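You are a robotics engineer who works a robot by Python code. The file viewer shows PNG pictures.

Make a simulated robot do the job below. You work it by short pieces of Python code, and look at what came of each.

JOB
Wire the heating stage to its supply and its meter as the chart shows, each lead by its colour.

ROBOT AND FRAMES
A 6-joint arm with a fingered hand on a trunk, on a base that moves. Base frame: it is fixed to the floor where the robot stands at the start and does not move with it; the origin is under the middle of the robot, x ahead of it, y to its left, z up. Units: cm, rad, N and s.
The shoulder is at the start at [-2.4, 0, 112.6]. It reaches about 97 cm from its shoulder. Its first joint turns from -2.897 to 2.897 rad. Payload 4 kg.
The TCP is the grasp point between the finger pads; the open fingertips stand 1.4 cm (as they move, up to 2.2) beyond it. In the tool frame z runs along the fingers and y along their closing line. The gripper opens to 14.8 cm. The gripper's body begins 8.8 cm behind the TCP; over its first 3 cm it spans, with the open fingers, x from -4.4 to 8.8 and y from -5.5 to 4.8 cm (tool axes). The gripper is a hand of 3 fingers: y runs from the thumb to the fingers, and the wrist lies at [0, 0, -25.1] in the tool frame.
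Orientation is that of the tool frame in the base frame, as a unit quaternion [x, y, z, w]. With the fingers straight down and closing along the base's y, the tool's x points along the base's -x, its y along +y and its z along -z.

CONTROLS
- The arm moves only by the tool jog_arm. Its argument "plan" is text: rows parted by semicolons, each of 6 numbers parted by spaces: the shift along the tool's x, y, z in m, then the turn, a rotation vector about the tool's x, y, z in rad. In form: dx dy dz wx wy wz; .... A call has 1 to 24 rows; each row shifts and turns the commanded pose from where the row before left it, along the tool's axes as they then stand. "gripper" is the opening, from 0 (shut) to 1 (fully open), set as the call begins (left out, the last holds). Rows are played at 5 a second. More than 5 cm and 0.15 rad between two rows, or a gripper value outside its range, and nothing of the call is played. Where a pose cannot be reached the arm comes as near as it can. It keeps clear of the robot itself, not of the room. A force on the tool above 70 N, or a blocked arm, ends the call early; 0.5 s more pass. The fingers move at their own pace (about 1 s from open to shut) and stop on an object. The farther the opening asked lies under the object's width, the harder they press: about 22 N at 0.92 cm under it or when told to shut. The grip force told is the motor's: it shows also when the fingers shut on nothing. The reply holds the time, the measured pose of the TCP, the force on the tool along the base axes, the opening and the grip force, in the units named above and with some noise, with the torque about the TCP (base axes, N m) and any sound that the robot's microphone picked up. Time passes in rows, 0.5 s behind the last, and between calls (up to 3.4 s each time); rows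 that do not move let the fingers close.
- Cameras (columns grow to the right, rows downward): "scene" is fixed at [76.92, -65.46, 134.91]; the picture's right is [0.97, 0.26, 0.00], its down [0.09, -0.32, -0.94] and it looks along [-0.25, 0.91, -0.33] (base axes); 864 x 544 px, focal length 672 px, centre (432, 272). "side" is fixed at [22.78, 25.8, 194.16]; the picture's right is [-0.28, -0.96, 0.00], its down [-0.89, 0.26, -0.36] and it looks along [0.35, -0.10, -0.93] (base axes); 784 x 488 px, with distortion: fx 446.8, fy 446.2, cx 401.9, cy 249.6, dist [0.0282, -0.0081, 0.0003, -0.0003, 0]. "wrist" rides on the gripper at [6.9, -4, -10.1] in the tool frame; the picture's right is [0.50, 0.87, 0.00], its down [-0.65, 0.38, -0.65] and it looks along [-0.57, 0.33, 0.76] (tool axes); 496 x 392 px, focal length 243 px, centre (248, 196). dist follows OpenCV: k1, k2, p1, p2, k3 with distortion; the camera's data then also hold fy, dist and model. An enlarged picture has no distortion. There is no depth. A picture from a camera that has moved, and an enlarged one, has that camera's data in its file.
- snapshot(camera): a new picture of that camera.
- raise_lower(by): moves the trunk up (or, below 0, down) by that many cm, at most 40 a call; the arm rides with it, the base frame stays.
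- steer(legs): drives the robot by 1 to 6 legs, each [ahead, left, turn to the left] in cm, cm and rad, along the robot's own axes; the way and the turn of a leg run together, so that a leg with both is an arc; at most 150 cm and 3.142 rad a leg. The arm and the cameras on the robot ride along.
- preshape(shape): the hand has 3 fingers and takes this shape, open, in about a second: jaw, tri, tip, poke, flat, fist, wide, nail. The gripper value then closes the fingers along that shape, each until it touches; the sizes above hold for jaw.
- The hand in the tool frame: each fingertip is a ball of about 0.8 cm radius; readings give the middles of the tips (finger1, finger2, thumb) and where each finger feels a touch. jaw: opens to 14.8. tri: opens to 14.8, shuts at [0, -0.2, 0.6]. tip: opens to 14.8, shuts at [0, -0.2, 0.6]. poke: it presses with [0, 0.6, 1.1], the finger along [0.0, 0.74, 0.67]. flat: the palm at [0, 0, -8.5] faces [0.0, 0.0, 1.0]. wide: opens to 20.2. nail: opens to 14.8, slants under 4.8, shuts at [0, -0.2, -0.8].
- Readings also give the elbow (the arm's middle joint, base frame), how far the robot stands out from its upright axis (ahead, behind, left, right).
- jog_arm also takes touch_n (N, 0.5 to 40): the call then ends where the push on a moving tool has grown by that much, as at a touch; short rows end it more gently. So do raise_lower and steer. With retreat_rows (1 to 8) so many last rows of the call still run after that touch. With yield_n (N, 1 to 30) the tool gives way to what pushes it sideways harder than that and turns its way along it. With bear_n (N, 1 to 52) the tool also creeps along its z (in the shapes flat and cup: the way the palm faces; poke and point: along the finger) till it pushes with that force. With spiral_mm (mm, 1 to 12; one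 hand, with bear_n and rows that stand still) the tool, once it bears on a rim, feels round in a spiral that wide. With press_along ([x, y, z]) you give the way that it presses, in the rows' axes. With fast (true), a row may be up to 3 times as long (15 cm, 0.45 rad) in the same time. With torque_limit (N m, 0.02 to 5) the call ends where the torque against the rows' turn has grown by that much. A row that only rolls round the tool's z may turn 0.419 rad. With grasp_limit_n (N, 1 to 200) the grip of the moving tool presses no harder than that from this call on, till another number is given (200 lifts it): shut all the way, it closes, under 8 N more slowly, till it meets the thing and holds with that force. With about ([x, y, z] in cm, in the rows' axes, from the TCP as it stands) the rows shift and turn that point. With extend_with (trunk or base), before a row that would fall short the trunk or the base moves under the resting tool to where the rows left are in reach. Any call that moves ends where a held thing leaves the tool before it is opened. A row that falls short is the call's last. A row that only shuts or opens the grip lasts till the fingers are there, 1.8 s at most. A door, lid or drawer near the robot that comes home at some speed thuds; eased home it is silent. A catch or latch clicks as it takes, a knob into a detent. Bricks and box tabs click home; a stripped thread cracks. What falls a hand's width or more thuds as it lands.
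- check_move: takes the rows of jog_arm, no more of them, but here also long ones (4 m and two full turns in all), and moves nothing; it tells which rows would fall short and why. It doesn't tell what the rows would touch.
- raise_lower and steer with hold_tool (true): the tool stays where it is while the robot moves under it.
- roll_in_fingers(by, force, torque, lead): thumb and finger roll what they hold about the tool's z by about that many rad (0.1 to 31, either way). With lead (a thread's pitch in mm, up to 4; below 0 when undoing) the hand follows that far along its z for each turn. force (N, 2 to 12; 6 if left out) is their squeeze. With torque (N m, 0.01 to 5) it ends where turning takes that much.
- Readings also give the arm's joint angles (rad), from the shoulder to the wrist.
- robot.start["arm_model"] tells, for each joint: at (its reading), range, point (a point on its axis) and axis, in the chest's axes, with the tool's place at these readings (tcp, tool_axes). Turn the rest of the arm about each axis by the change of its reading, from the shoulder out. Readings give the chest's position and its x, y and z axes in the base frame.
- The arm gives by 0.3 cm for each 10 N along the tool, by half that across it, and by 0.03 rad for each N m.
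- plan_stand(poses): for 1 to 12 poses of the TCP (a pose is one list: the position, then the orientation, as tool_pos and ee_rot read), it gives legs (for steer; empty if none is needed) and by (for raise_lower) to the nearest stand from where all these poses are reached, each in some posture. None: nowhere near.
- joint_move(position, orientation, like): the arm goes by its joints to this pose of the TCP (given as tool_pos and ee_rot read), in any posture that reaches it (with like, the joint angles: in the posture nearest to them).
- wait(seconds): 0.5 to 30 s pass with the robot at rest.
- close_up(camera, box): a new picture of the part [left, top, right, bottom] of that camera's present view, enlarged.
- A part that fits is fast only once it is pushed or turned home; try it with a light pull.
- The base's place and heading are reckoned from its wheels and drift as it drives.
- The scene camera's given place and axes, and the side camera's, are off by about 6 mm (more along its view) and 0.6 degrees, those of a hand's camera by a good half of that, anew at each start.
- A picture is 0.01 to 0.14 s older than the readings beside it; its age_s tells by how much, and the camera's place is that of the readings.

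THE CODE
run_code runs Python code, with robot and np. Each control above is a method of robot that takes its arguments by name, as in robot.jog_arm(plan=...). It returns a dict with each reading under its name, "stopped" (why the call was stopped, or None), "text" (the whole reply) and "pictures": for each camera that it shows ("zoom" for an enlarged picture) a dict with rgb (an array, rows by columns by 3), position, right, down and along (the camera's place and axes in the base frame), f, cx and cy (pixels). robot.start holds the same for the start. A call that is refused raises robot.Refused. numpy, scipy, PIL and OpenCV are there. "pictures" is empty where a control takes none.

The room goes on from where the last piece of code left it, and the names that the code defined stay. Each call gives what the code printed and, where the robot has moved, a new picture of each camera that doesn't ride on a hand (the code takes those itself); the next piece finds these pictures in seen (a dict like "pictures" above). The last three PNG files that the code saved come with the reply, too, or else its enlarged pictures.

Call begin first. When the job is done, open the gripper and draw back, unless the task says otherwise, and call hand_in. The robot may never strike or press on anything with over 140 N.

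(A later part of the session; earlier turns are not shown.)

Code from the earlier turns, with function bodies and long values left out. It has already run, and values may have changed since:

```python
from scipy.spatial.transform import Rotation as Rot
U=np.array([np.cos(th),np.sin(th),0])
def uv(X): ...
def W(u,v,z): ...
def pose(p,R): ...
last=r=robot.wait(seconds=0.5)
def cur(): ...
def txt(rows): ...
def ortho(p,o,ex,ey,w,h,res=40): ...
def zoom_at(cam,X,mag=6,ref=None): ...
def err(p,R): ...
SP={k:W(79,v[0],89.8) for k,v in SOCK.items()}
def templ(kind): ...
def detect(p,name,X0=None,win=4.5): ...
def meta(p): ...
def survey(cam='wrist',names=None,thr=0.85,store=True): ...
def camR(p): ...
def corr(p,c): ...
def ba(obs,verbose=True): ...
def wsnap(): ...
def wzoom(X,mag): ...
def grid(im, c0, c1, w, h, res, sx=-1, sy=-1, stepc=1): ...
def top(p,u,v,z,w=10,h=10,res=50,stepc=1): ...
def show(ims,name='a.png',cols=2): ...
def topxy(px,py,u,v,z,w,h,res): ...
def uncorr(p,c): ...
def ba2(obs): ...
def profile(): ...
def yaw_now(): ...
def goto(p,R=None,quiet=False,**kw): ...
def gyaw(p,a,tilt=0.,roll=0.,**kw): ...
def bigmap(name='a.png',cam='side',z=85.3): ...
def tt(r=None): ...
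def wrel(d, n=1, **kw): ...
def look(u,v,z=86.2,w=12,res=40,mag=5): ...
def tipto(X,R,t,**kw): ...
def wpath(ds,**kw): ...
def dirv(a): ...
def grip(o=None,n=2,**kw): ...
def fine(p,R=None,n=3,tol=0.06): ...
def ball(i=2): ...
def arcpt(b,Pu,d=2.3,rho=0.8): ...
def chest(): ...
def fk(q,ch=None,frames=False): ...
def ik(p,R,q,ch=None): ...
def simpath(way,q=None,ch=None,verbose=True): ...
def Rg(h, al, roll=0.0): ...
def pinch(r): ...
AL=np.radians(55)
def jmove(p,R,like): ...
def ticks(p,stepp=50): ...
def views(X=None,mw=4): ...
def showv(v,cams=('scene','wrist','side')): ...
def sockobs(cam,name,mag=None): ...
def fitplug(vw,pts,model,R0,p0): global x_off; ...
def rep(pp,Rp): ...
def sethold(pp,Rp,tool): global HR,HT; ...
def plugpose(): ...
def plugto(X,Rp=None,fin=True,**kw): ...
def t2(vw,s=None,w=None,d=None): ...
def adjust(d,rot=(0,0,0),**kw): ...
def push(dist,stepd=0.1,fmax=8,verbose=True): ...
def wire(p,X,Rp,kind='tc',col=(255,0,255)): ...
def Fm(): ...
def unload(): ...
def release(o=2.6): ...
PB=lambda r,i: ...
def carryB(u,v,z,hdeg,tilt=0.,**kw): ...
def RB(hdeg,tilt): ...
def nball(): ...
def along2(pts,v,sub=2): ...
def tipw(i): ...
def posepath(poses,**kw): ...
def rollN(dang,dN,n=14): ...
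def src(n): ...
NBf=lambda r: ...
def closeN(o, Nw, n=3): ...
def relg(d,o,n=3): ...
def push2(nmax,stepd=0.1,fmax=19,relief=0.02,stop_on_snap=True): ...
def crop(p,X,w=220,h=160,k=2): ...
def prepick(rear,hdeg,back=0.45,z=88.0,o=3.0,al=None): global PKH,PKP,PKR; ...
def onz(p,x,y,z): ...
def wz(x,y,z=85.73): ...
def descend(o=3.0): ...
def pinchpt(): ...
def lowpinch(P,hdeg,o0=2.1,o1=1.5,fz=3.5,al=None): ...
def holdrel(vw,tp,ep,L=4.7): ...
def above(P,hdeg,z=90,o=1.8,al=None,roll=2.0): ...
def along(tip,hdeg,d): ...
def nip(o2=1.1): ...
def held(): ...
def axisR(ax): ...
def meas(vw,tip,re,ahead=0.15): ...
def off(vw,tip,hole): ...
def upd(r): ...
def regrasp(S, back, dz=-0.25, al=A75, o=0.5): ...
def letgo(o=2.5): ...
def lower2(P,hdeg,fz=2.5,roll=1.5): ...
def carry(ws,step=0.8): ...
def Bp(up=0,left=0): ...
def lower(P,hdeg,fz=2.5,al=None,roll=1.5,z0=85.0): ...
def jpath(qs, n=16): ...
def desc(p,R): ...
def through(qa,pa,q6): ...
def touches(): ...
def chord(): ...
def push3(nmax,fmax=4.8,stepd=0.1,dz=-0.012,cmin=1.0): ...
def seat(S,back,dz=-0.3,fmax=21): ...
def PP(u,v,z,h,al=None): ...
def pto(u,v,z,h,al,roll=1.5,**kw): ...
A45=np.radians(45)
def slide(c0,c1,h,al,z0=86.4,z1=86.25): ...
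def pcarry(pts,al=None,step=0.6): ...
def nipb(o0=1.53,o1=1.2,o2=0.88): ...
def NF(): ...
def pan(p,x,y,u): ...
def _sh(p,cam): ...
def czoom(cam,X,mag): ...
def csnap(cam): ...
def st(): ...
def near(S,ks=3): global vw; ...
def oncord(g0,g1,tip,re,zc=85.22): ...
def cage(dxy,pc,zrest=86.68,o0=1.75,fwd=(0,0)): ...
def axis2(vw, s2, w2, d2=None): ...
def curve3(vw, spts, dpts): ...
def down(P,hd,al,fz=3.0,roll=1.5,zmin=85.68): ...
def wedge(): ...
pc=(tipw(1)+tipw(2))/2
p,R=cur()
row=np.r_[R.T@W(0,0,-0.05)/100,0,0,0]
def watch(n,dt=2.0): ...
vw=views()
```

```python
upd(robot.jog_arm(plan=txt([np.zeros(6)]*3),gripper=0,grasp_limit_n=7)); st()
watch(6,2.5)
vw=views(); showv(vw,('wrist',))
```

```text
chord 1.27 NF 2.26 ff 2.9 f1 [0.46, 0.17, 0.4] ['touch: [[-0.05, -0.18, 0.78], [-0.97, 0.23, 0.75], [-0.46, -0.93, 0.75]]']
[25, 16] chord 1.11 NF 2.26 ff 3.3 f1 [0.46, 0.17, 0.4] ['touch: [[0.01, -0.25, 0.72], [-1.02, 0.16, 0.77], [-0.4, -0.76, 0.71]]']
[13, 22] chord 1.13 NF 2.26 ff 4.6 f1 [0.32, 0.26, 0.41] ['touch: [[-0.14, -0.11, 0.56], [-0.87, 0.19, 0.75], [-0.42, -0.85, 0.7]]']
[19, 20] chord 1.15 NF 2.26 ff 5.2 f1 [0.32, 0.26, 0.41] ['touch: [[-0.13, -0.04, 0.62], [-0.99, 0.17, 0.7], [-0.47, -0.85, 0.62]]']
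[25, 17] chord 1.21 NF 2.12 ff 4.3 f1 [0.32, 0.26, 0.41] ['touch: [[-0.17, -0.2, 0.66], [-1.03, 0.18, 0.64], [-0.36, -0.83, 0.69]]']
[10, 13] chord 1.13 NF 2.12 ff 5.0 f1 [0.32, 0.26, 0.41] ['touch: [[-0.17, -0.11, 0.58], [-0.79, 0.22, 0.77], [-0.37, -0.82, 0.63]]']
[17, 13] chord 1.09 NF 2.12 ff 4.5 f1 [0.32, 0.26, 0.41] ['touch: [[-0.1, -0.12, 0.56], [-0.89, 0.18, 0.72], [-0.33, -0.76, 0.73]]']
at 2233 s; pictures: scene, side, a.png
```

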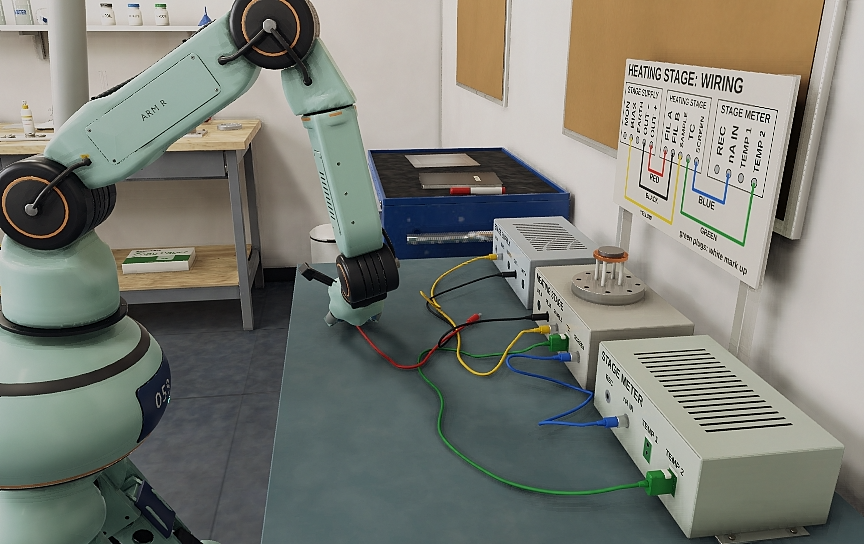

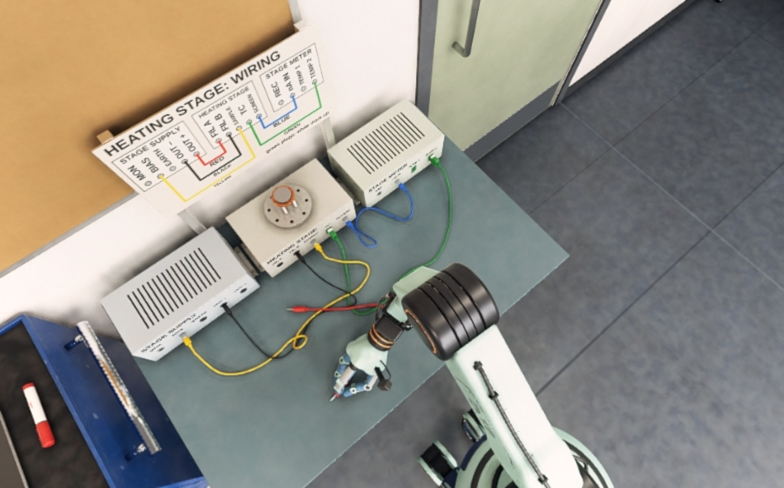

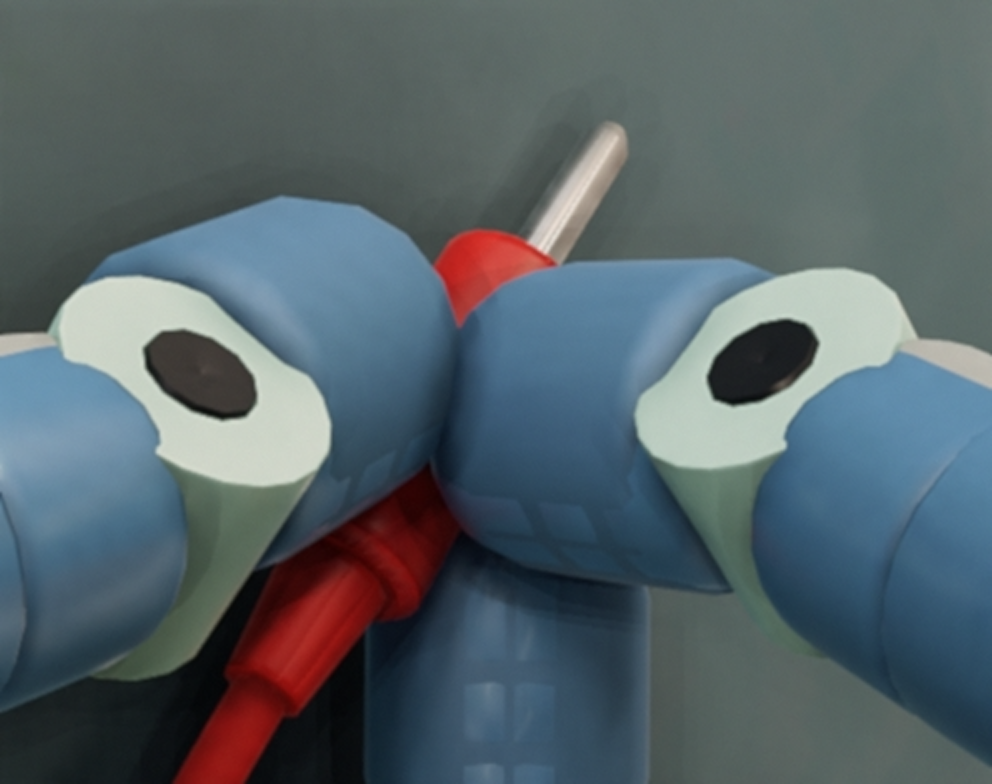

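```python
pto(47,20.8,86.3,96,AL,step=0.2,touch_n=3)
for i in range(6):
    F=Fm(); z=(tipw(1)[2]+tipw(2)[2])/2; print(F,z)
    if F[2]>0.8: break
    wrel((0,0,-0.1),2)
relg((0,0,0.15),2.1,4)
wrel((0,-0.3,2.0),5); upd(robot.wait(seconds=1.0))
pto(56,32,100,55,AL,step=1.5)
bigmap('c.png')
```

```text
pinch [46.77 20.88 86.48] F [ 0.25  0.33 -1.  ] ['touch: [[-0.17, -0.02, 0.54], [-0.84, 0.31, 0.66], [-0.41, -0.79, 0.67]]']
[-0.01 -0.35 -0.13] 86.49512752734977
[ 0.11 -0.1  -0.36] 86.34512752734977
[-0.2   0.26 -0.43] 86.32645972770592
[-0.07 -0.19 -0.34] 86.18828314008132
[0.17 0.01 0.08] 85.99828314008133
[0.51 0.78 3.44] 85.8349218808597
uvz [46.79 20.62 86.91] F [-0.5   0.11  4.2 ] | wrist_torque: [0.01, 0.02, -0.01] | opening: 1.96 | finger_force: 0.1 | fingertips: [[1.6, 0.93, 0.62], [-1.59, 0.99, 0.64], [-0.09, -1.78, 0.55]] | touch: [-, [-2.2, 0.87, 1.13], [-0.53, -2.0, 1.48]]
    [array([46.66, 22.18, 88.07]), array([48.39, 20.81, 85.77]), array([45.28, 20.36, 85.85])]
   pinch [ 55.94  31.97 100.08] F [ 0.8  -0.67  0.  ] []
at 2250 s; pictures: scene, side, c.png
```

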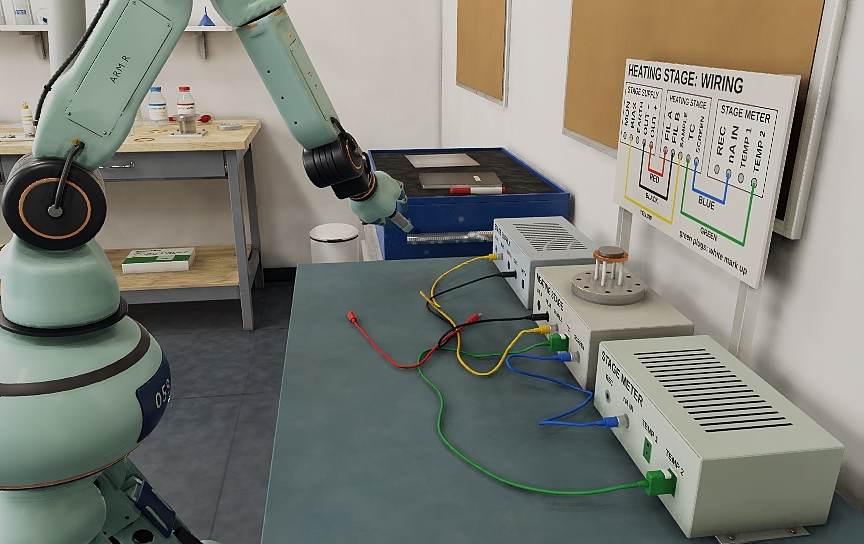

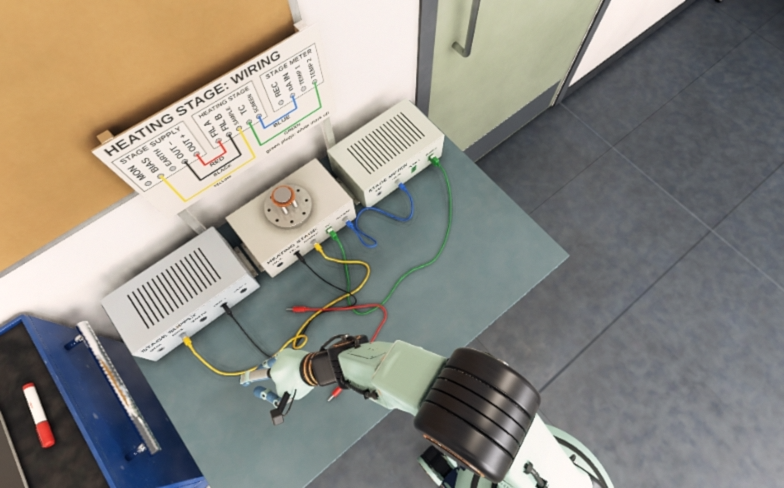

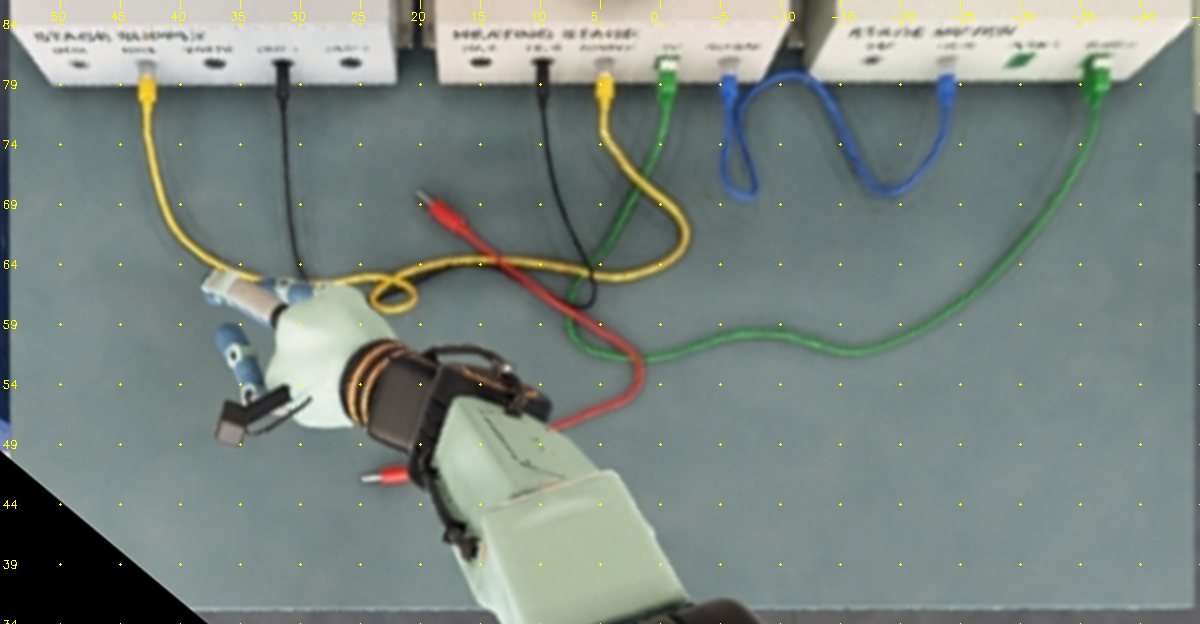

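```python
print(simpath([PP(67.6,17.5,96,50,A45),PP(67.6,17.5,86,50,A45),PP(71,18.5,86.5,28,A45),PP(71,18.5,85.8,28,AL),PP(72,15,90,0,AL)])[1])
upd(robot.jog_arm(plan=txt([np.zeros(6)]*2),gripper=3.0/14.8,grasp_limit_n=200)); grip(1.8,3)
pto(67.6,17.5,96,50,A45,step=1.5)
pto(67.6,17.5,88.8,50,A45,roll=4,step=0.6,touch_n=3)
vw=views(W(67.5,17.5,85.8),2.5); showv(vw)
```

```text
[67.72 17.65 97.01] q [-0.03  0.53  1.88 -1.61 -0.56  1.98] maxstep 0.07 min|q6| 0.56 
[67.72 17.65 87.01] q [-0.03  0.75  1.85 -1.32 -0.58  1.63] maxstep 0.08 min|q6| 0.56 
[71.17 18.59 87.51] q [-0.16  0.74  1.86 -0.61 -0.4   1.36] maxstep 0.21 min|q6| 0.40 
[71.01 18.51 86.83] q [-0.13  0.8   1.93 -0.46 -0.69  1.18] maxstep 0.15 min|q6| 0.54 
[72.01 15.   91.03] q [-0.27  0.7   1.97  0.4  -0.63  0.84] maxstep 0.15 min|q6| 0.63 
True
   pinch [67.71 17.47 95.83] F [-0.39  1.37 -0.4 ] []
   pinch [67.36 17.41 88.77] F [ 0.75  0.22 -0.9 ] []
at 2258 s; pictures: scene, side, a.png, b.png, c.png
```

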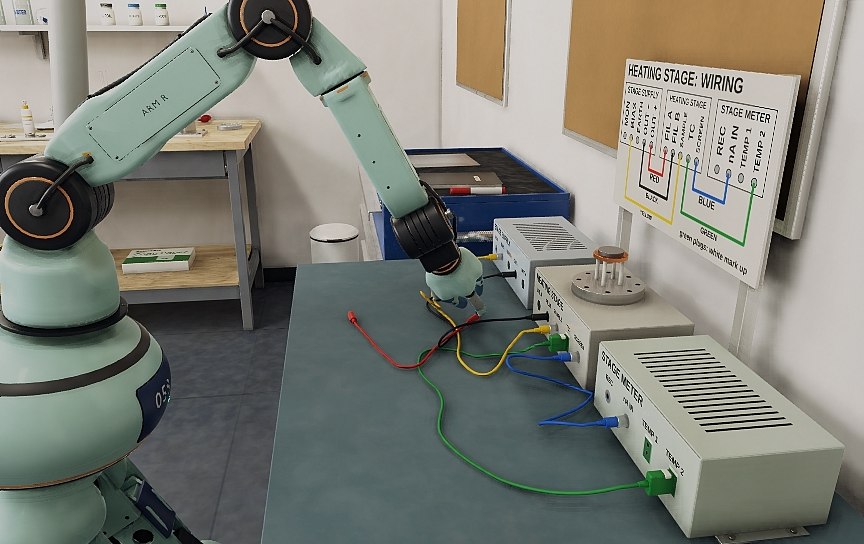

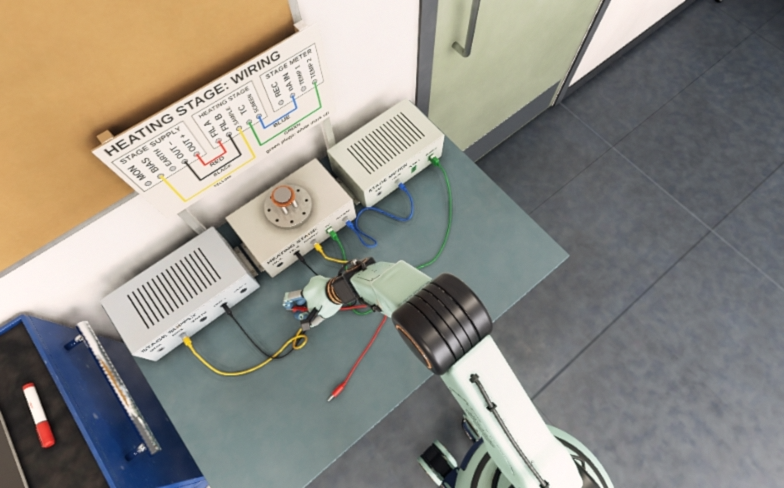

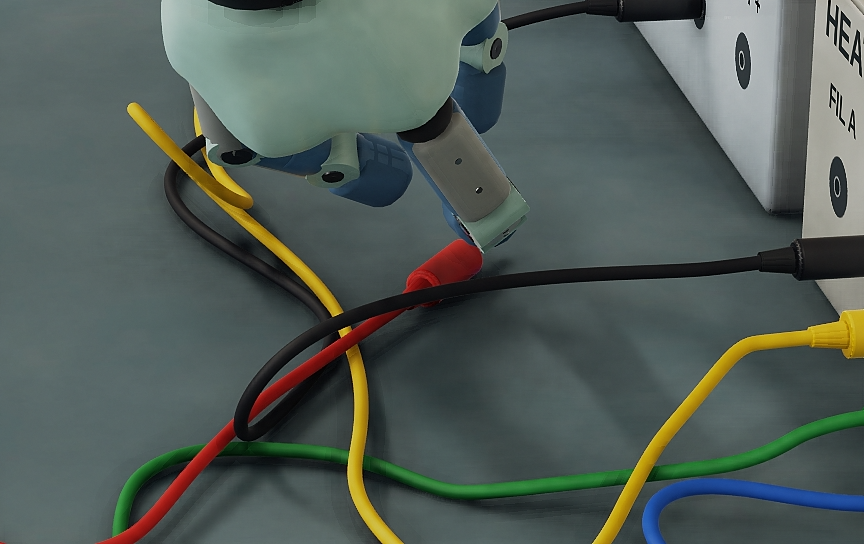

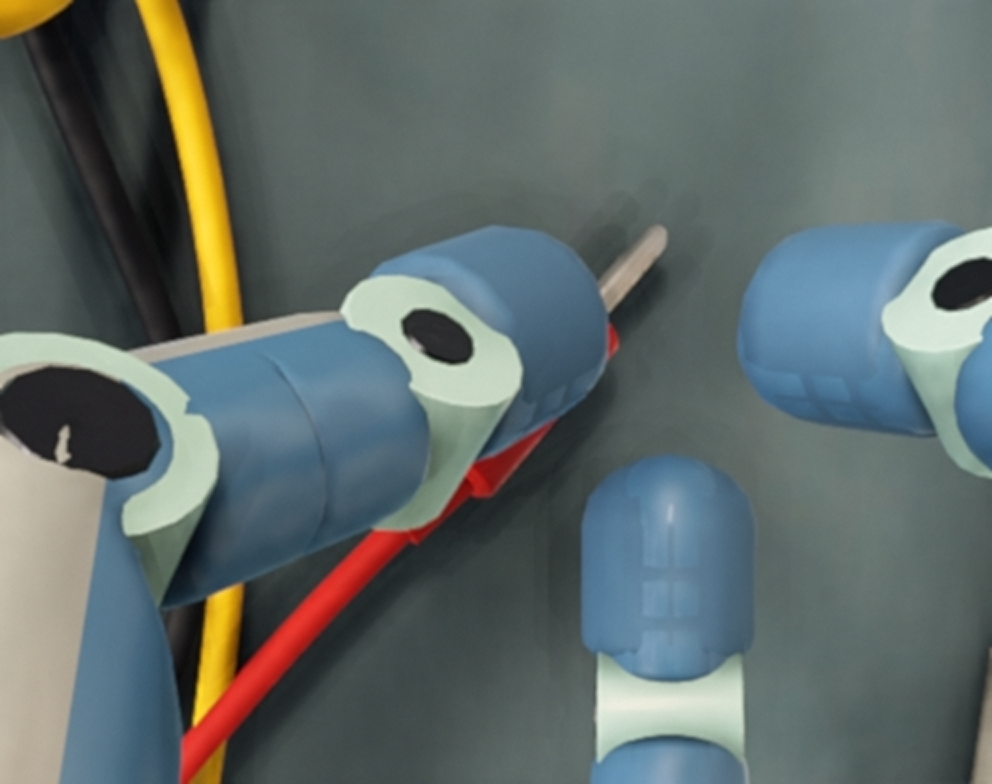

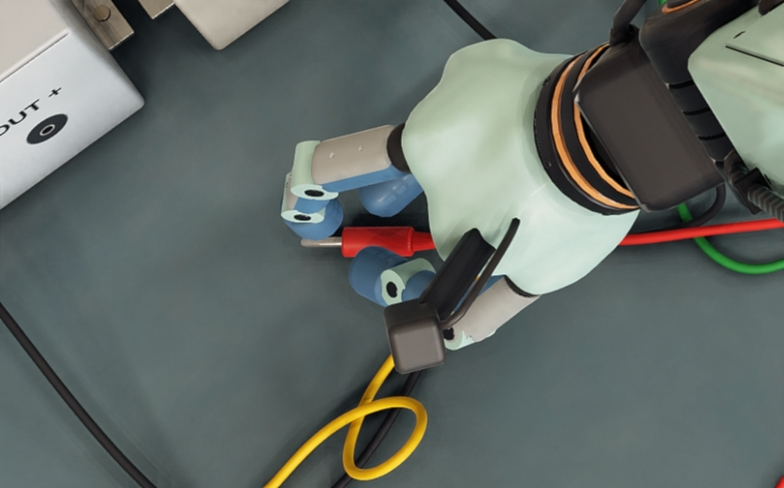

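```python
tp=wz(655,238,85.62); rp=wz(408,528,85.7); hd=float(np.degrees(np.arctan2(*(tp-rp)[[1,0]]))); P=along(tp,hd,3.25); print(tp,rp,np.linalg.norm(tp-rp),hd,P)
print('yellow',[wz(*g,85.3) for g in ((155,20),(205,190),(224,320),(222,660))])
down(P,hd-3,A45,fz=3.0,roll=3)
vw=views(); showv(vw)
```

```text
[69.79 19.87 85.62] [66.5  15.68 85.7 ] 5.321151470769901 51.838683211446615 [67.78 17.31]
yellow [array([63.1 , 21.12, 85.3 ]), array([63.78, 19.42, 85.3 ]), array([64.12, 18.  , 85.3 ]), array([64.45, 13.94, 85.3 ])]
   pinch [67.9  17.54 87.02] F [-0.13 -0.05 -0.1 ] []
   pinch [67.72 17.46 85.92] F [-0.54  0.78 -0.8 ] []
[ 0.07 -0.05 -0.19] 85.93 []
[-0.18 -0.02  1.05] 85.98 ['touch: [-, [-2.03, 0.8, 1.01], -]']
[0.14 0.25 2.86] 85.84 ['touch: [-, [-2.11, 0.76, 1.24], -]']
[ 0.15 -0.42  5.28] 85.96 ['touch: [-, [-2.17, 0.8, 1.12], [-0.52, -1.78, 1.5]]']
[array([68.98, 18.6 , 87.73]), array([68.89, 16.28, 85.93]), array([66.71, 18.22, 86.  ])]
at 2268 s; pictures: scene, side, a.png, b.png, c.png
```

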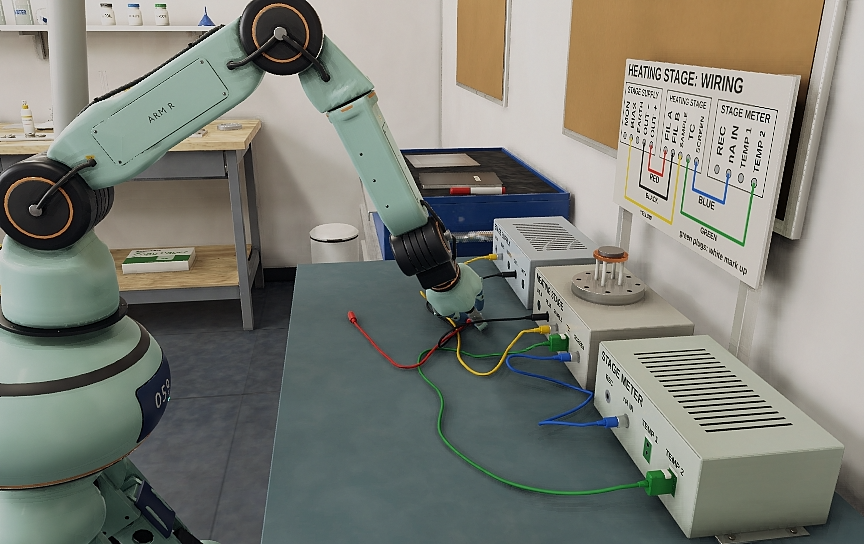

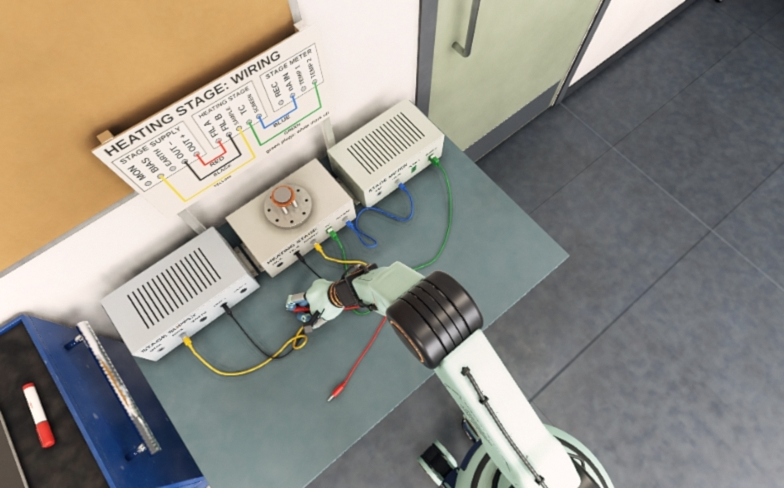

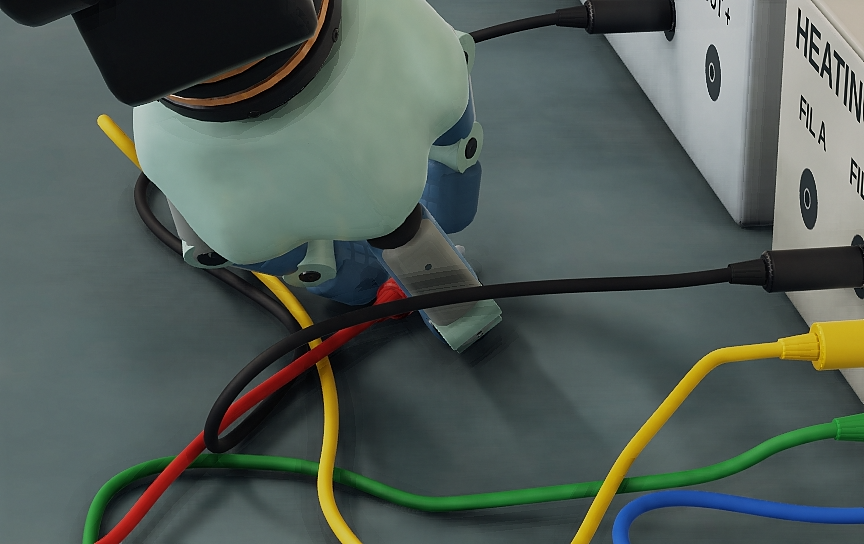

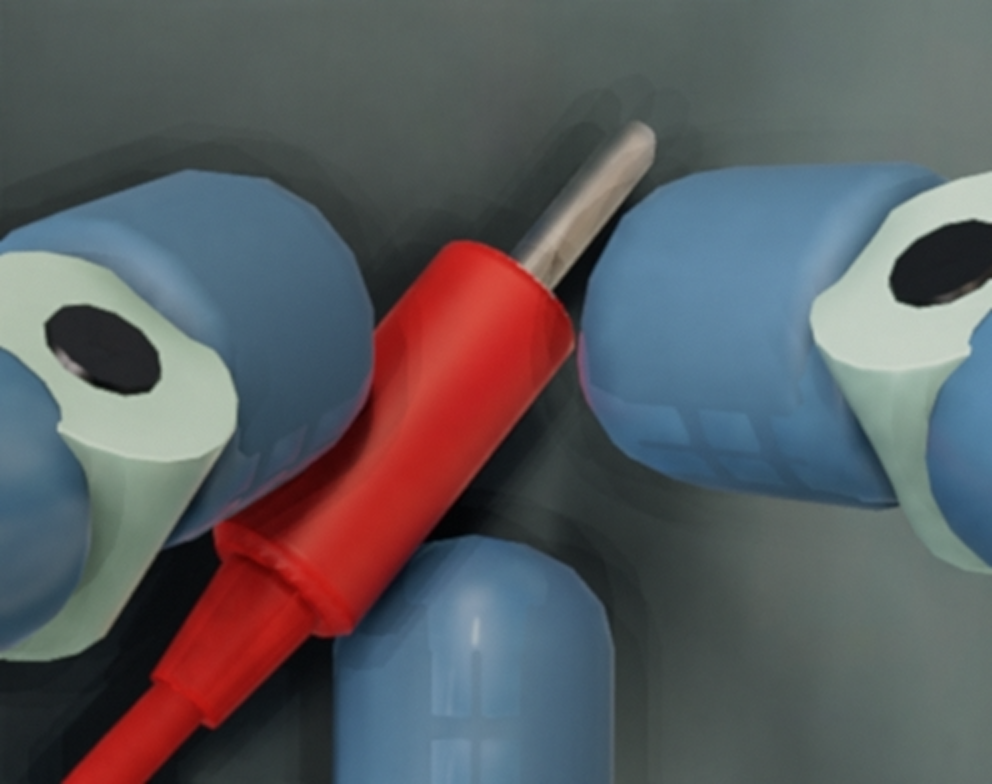

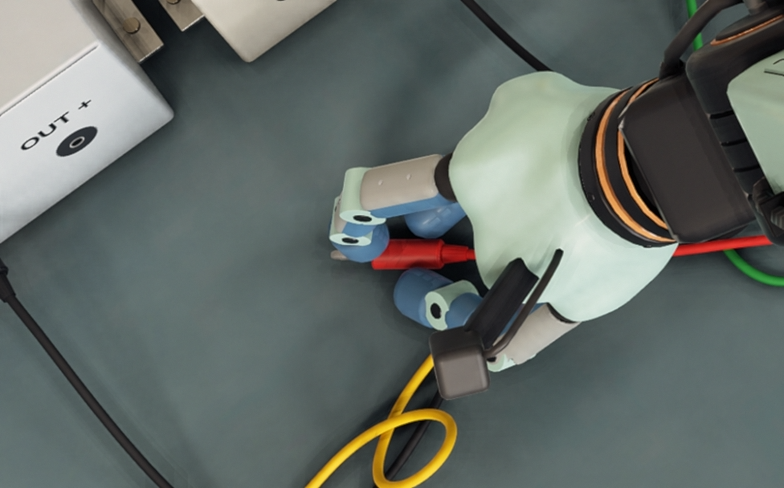

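```python
P=along(tp,hd,3.45)
wrel((0,0,0.25),2)
pto(P[0],P[1],86.1,hd-2,np.radians(53),roll=3,step=0.1,astep=0.025,touch_n=4)
fine(W(P[0],P[1],86.08)-cur()[1]@pinchpt(),n=2,tol=0.08)
for i in range(9):
    F=Fm(); z=(tipw(1)[2]+tipw(2)[2])/2; print(F,round(z,2),[l for l in last['text'].split('\n') if l.startswith('touch')])
    if F[2]>4 or z<85.7: break
    wrel((0,0,-0.08),2)
print([tipw(i) for i in range(3)])
vw=views(); showv(vw,('scene','wrist'))
```

```text
pinch [67.65 17.03 86.18] F [ 0.09 -0.04  0.  ] []
[ 0.16 -0.13  0.25] 85.96 []
[ 0.28 -0.02  0.3 ] 85.96 []
[ 0.3  -0.14  0.45] 85.91 ['touch: [-, [-2.12, 0.8, 1.11], -]']
[0.04 0.75 1.51] 85.68 ['touch: [-, [-2.07, 0.76, 1.1], -]']
[array([68.83, 18.23, 87.68]), array([68.86, 16.08, 85.64]), array([66.73, 18.02, 85.71])]
at 2277 s; pictures: scene, side, a.png, b.png
```

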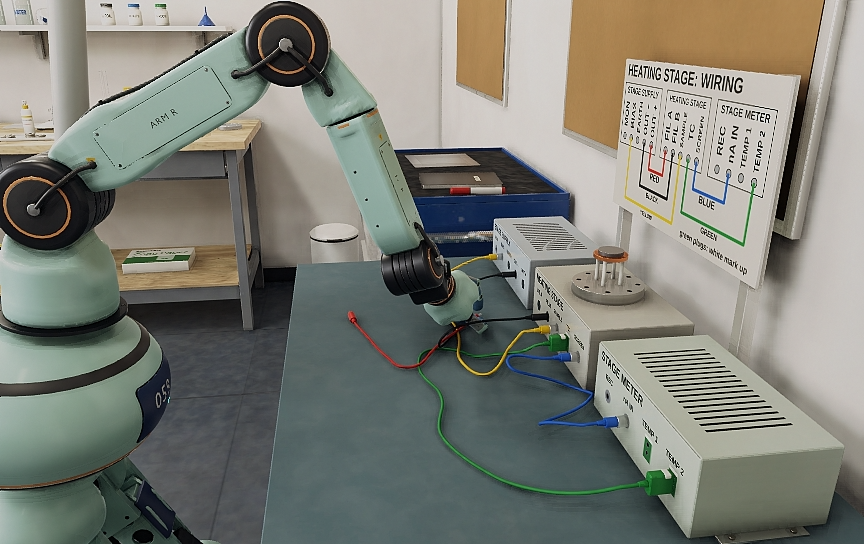

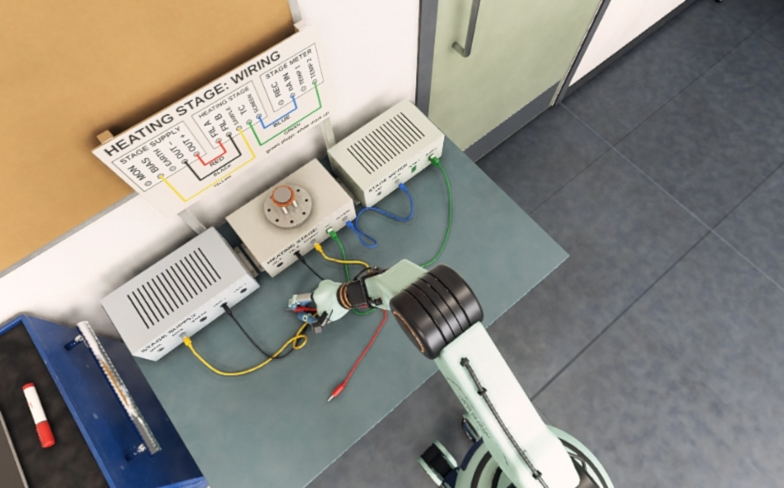

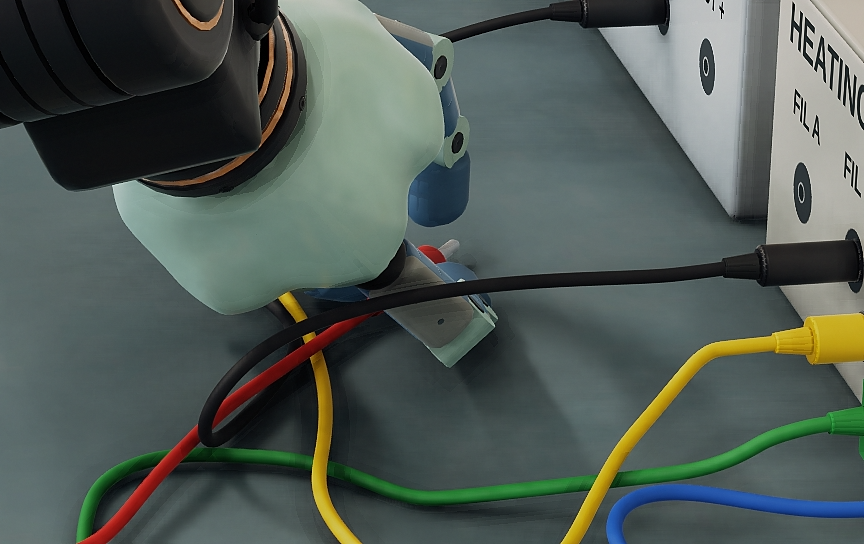

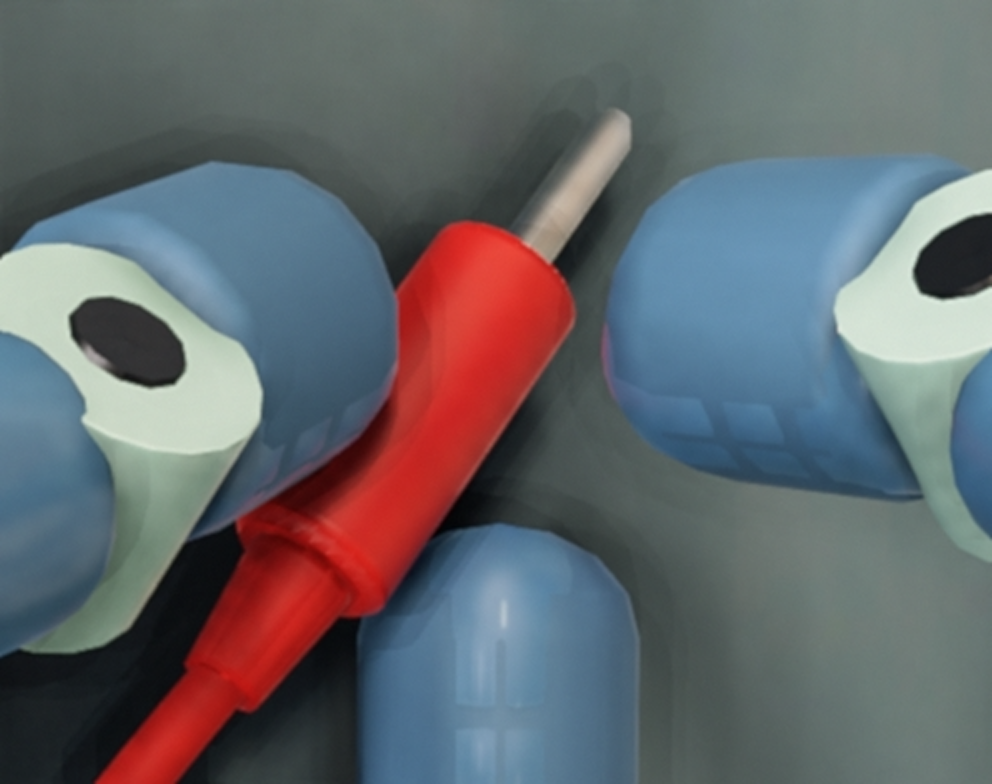

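```python
for i in range(4):
    wrel((0,0,-0.08),2); F=Fm(); print(F,[l for l in last['text'].split('\n') if l.startswith('touch')])
    if F[2]>3.8: break
def fpinch(lim=4):
    p,R=cur(); row=np.r_[R.T@W(0,0,-0.05)/100,0,0,0]
    upd(robot.jog_arm(plan=txt([row]*3+[np.zeros(6)]*3),gripper=0,grasp_limit_n=lim)); tt(); st(); print(wedge(),tipw(1),tipw(2))
fpinch()
wrel((0,0,1.0),5); st(); print(wedge())
upd(robot.jog_arm(plan=txt([np.zeros(6)]*3),gripper=0,grasp_limit_n=7)); st()
vw=views(); showv(vw,('scene','wrist'))
```

```text
[0.44 0.36 2.4 ] ['touch: [-, [-2.25, 0.77, 1.08], -]']
[-0.53 -1.22  3.68] ['touch: [-, [-2.16, 0.6, 1.11], -]']
[-1.01 -0.42  4.4 ] ['touch: [-, [-2.19, 0.65, 1.01], -]']
uvz [67.74 17.16 86.72] F [-0.34  0.92  4.27] | wrist_torque: [0.03, 0.0, 0.01] | opening: 0.86 | finger_force: 4.5 | fingertips: [[0.55, 0.2, 0.49], [-1.01, 0.8, 0.62], [0.04, -1.31, 0.54]] | touch: [[0.22, 0.12, 1.07], [-0.84, 0.25, 0.68], [-0.33, -0.96, 0.93]]
chord 1.34 NF 2.36 ff 4.5 f1 [0.55, 0.2, 0.49] ['touch: [[0.22, 0.12, 1.07], [-0.84, 0.25, 0.68], [-0.33, -0.96, 0.93]]']
[11, 36] [68.76 16.58 85.91] [66.86 17.98 85.96]
chord 1.09 NF 2.39 ff 3.3 f1 [0.55, 0.2, 0.49] ['touch: [[-0.04, 0.02, 0.95], [-0.93, 0.14, 0.67], [-0.36, -0.79, 0.76]]']
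[12, 14]
chord 1.11 NF 2.39 ff 3.2 f1 [0.55, 0.2, 0.49] ['touch: [[-0.06, 0.03, 0.9], [-0.91, 0.2, 0.63], [-0.4, -0.78, 0.73]]']
at 2285 s; pictures: scene, side, a.png, b.png
```

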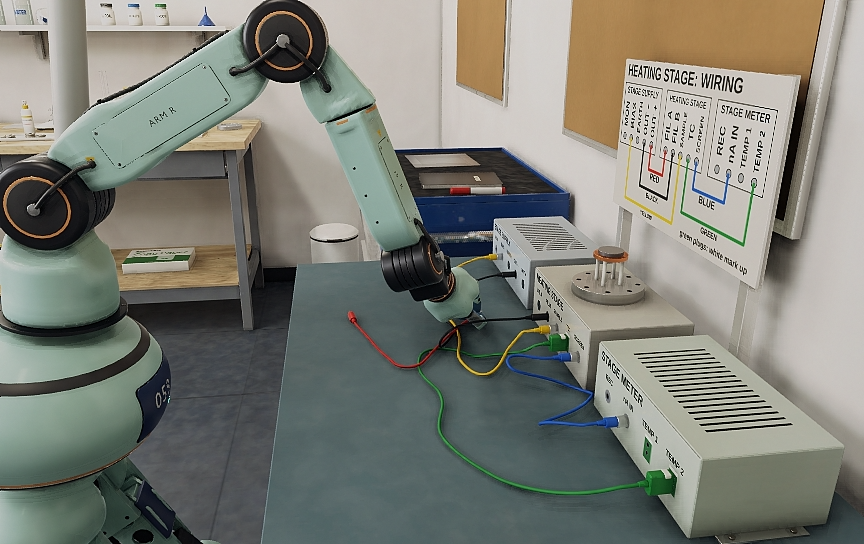

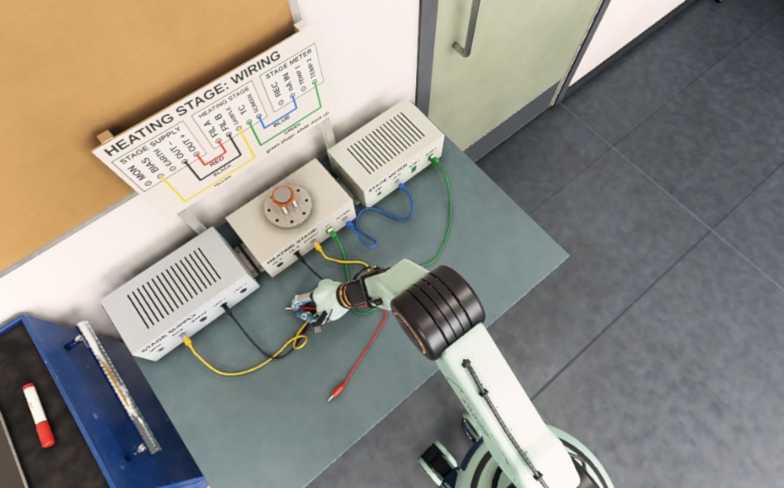

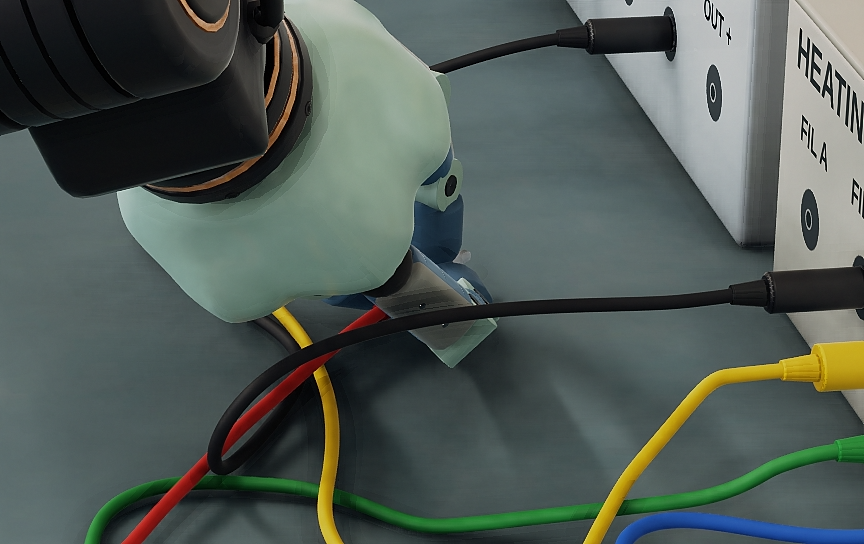

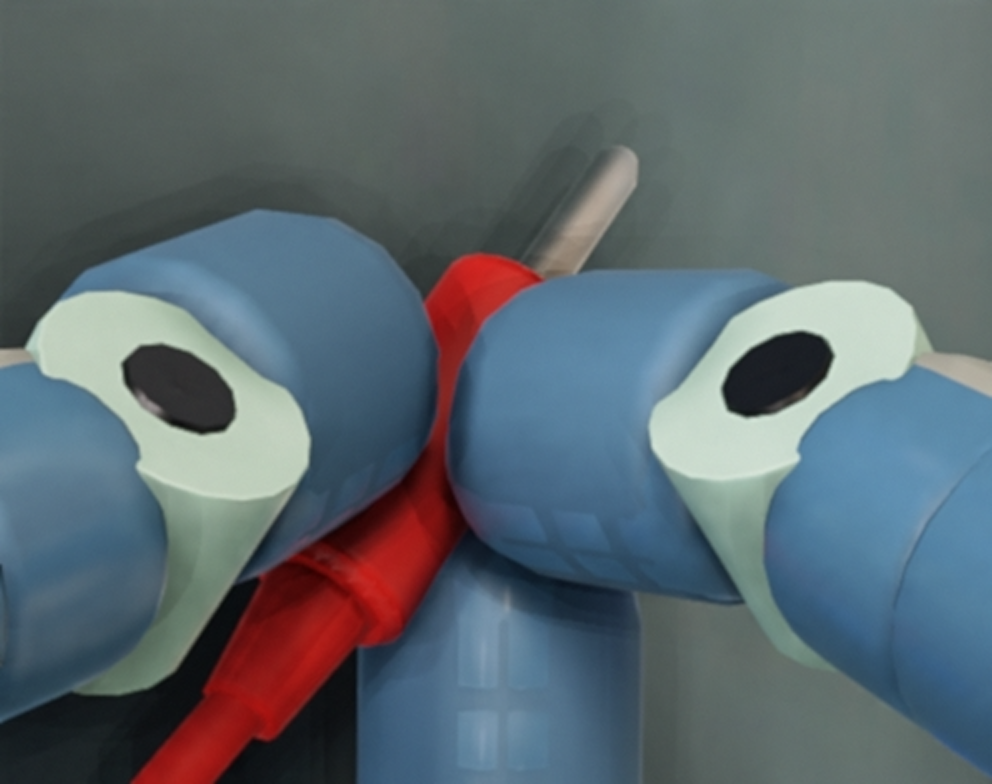

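```python
ok=pcarry([(69,17.8,88.6,40),(70.5,17,90.3,18),(71.3,15.5,90.4,0)],al=AL,step=0.4); st(); print(wedge())
vw=views(); showv(vw)
```

```text
uvz [68.76 17.7  89.36] F [ 0.01 -0.22 -1.1 ] | wrist_torque: [-0.03, -0.03, 0.01] | opening: 0.77 | finger_force: 4.8 | fingertips: [[0.43, 0.18, 0.41], [-0.99, 0.74, 0.57], [-0.02, -1.16, 0.47]] | touch: [[-0.05, 0.01, 0.67], [-0.76, 0.17, 0.6], [-0.38, -0.79, 0.59]]
uvz [70.51 16.91 91.38] F [ 0.68  0.58 -0.1 ] | wrist_torque: [-0.01, 0.01, -0.04] | opening: 0.79 | finger_force: 4.2 | fingertips: [[0.34, 0.19, 0.38], [-1.02, 0.69, 0.47], [-0.02, -1.16, 0.47]] | touch: [[-0.08, 0.07, 0.68], [-0.81, 0.23, 0.61], [-0.44, -0.73, 0.71]]
uvz [71.28 15.37 91.13] F [ 0.47  0.34 -0.6 ] | wrist_torque: [-0.01, 0.0, 0.01] | opening: 0.69 | finger_force: 3.4 | fingertips: [[0.34, 0.19, 0.38], [-1.06, 0.71, 0.57], [-0.03, -1.32, 0.67]] | touch: [-, [-0.92, 0.21, 0.79], [-0.38, -0.78, 0.75]]
chord 1.13 NF 2.28 ff 3.4 f1 [0.34, 0.19, 0.38] ['touch: [-, [-0.92, 0.21, 0.79], [-0.38, -0.78, 0.75]]']
[23, 8]
at 2291 s; pictures: scene, side, a.png, b.png, c.png
```

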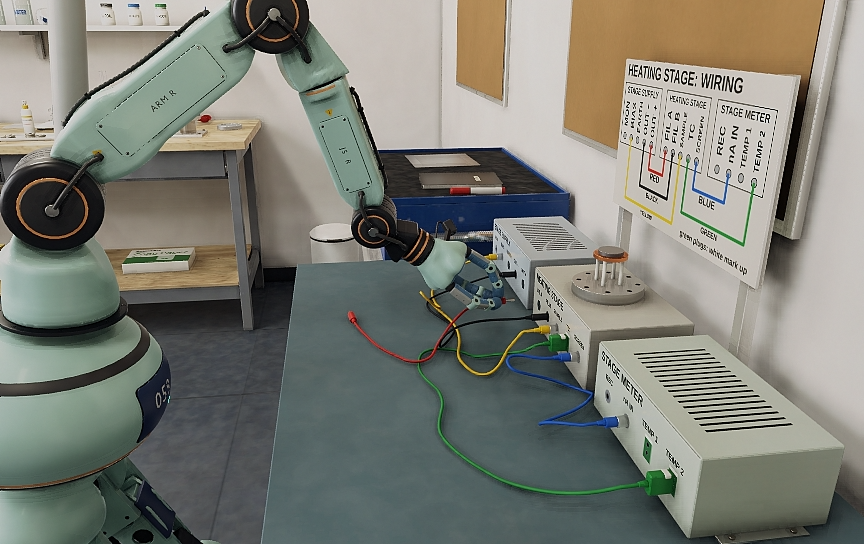

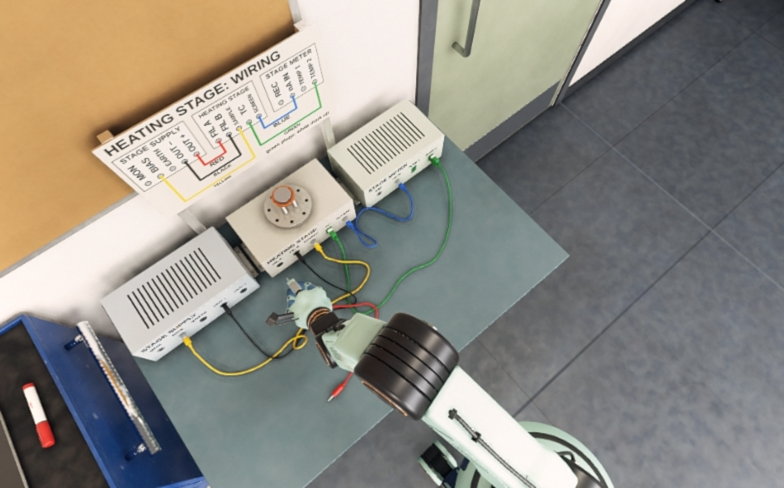

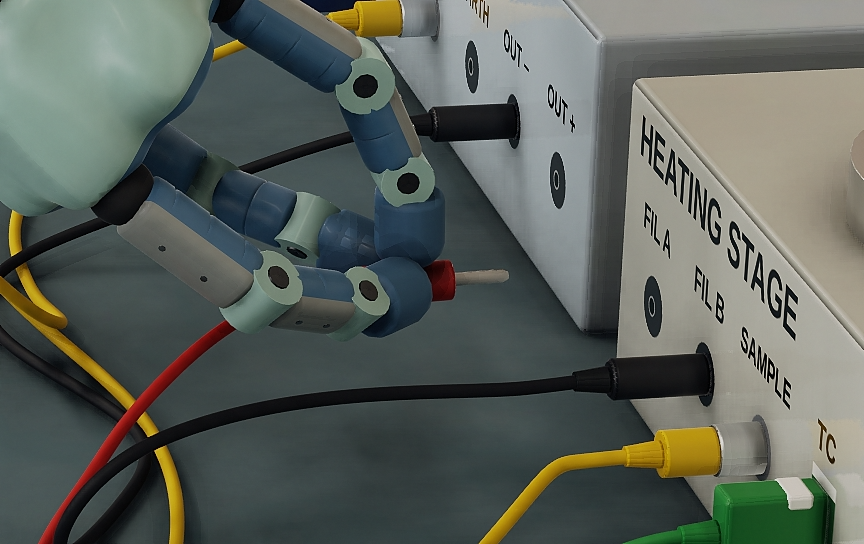

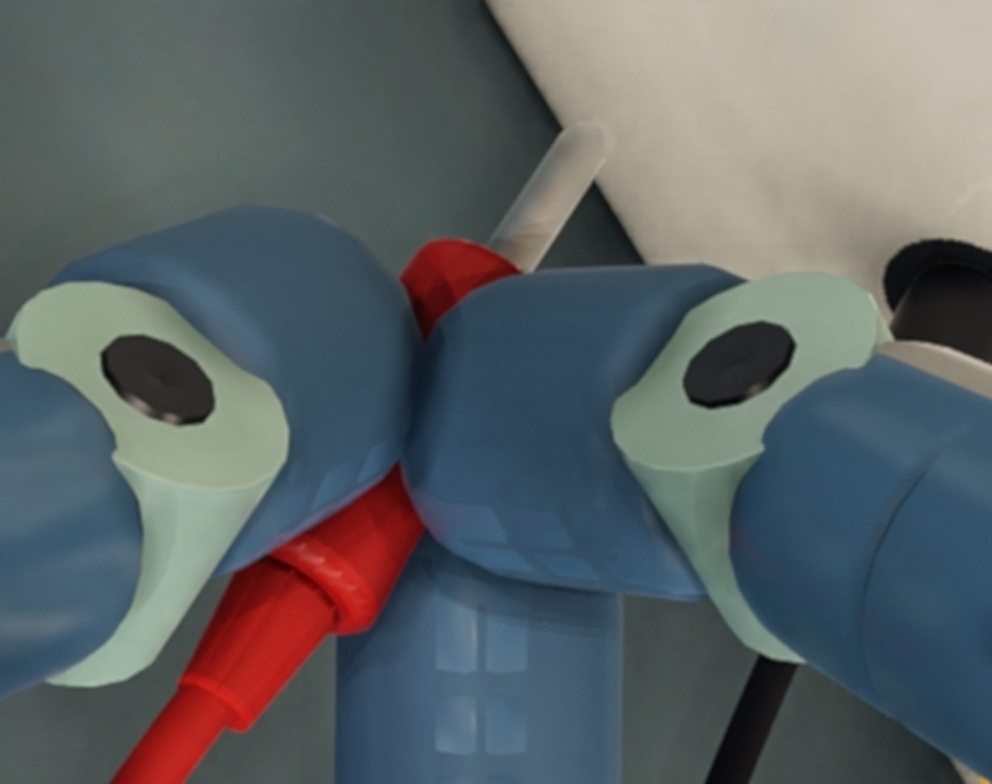

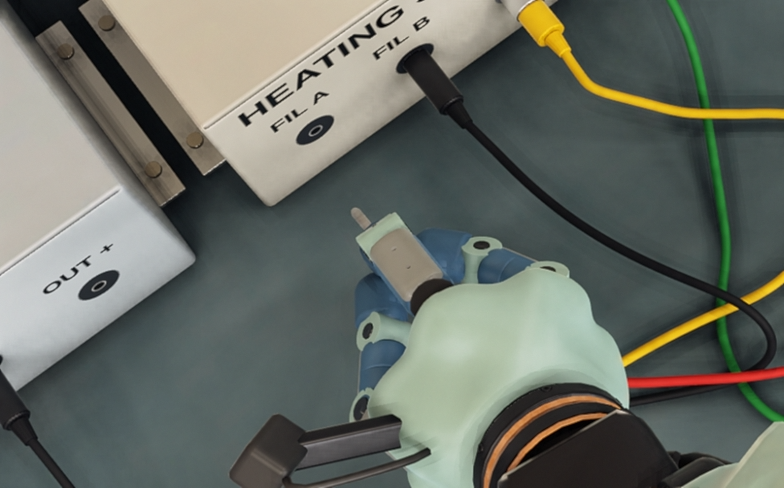

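```python
ax=axis2(vw,((505,276),(436,280.5)),((588,141),(215,702)))
t,e=t2(vw,s=(505,276),w=(588,141),d=(356,212)); print(uv(t),e)
t,e=t2(vw,s=(505,276),w=(588,141)); print(uv(t),e,(tipw(1)+tipw(2))/2)
h,e=t2(vw,s=(652,306),d=(315,130)); print(uv(h),e, uv(SP['FILA']))
pp=t+0.1*ax; Rp=axisR(ax); rep(pp,Rp); sethold(pp,Rp,vw['tool'])
S=W(79.14,14.93,88.92)
BR=Rot.from_rotvec(U*np.radians(-11)).as_matrix()@Bp(0)
plugto(S-2.5*U+W(0,0,0.3),BR,fin=False,step=0.4); st()
plugto(S-0.6*U,BR,step=0.3,touch_n=3); st()
near(S)
```

```text
axis yaw 1.6 pitch -0.5
[74.83 15.71 89.86] [0.02, 0.08, 0.1]
[74.87 15.76 89.87] [0.03, 0.03] [71.43 15.38 90.26]
[79.16 14.98 88.93] [0.01, 0.01] [79.17 14.98 88.88]
tip [74.97 15.76 89.86] rot(u,v,z) deg [-0.    0.51  1.65]
uvz [72.79 14.96 90.3 ] F(uvz) [-0.11 -0.5  -1.  ] open 0.79 ff 2.3 stop None
chord 1.14 NF 2.25 ff 2.3 f1 [0.34, 0.19, 0.38] ['touch: [-, [-0.83, 0.17, 0.62], [-0.33, -0.85, 0.71]]']
uvz [74.82 14.86 90.22] F(uvz) [ 1.34  0.08 -0.1 ] open 0.78 ff 3.5 stop None
chord 0.94 NF 2.26 ff 3.5 f1 [0.34, 0.19, 0.38] ['touch: [-, [-0.79, 0.08, 0.67], [-0.4, -0.77, 0.63]]']
at 2294 s; pictures: scene, side, a.png, b.png, c.png
```

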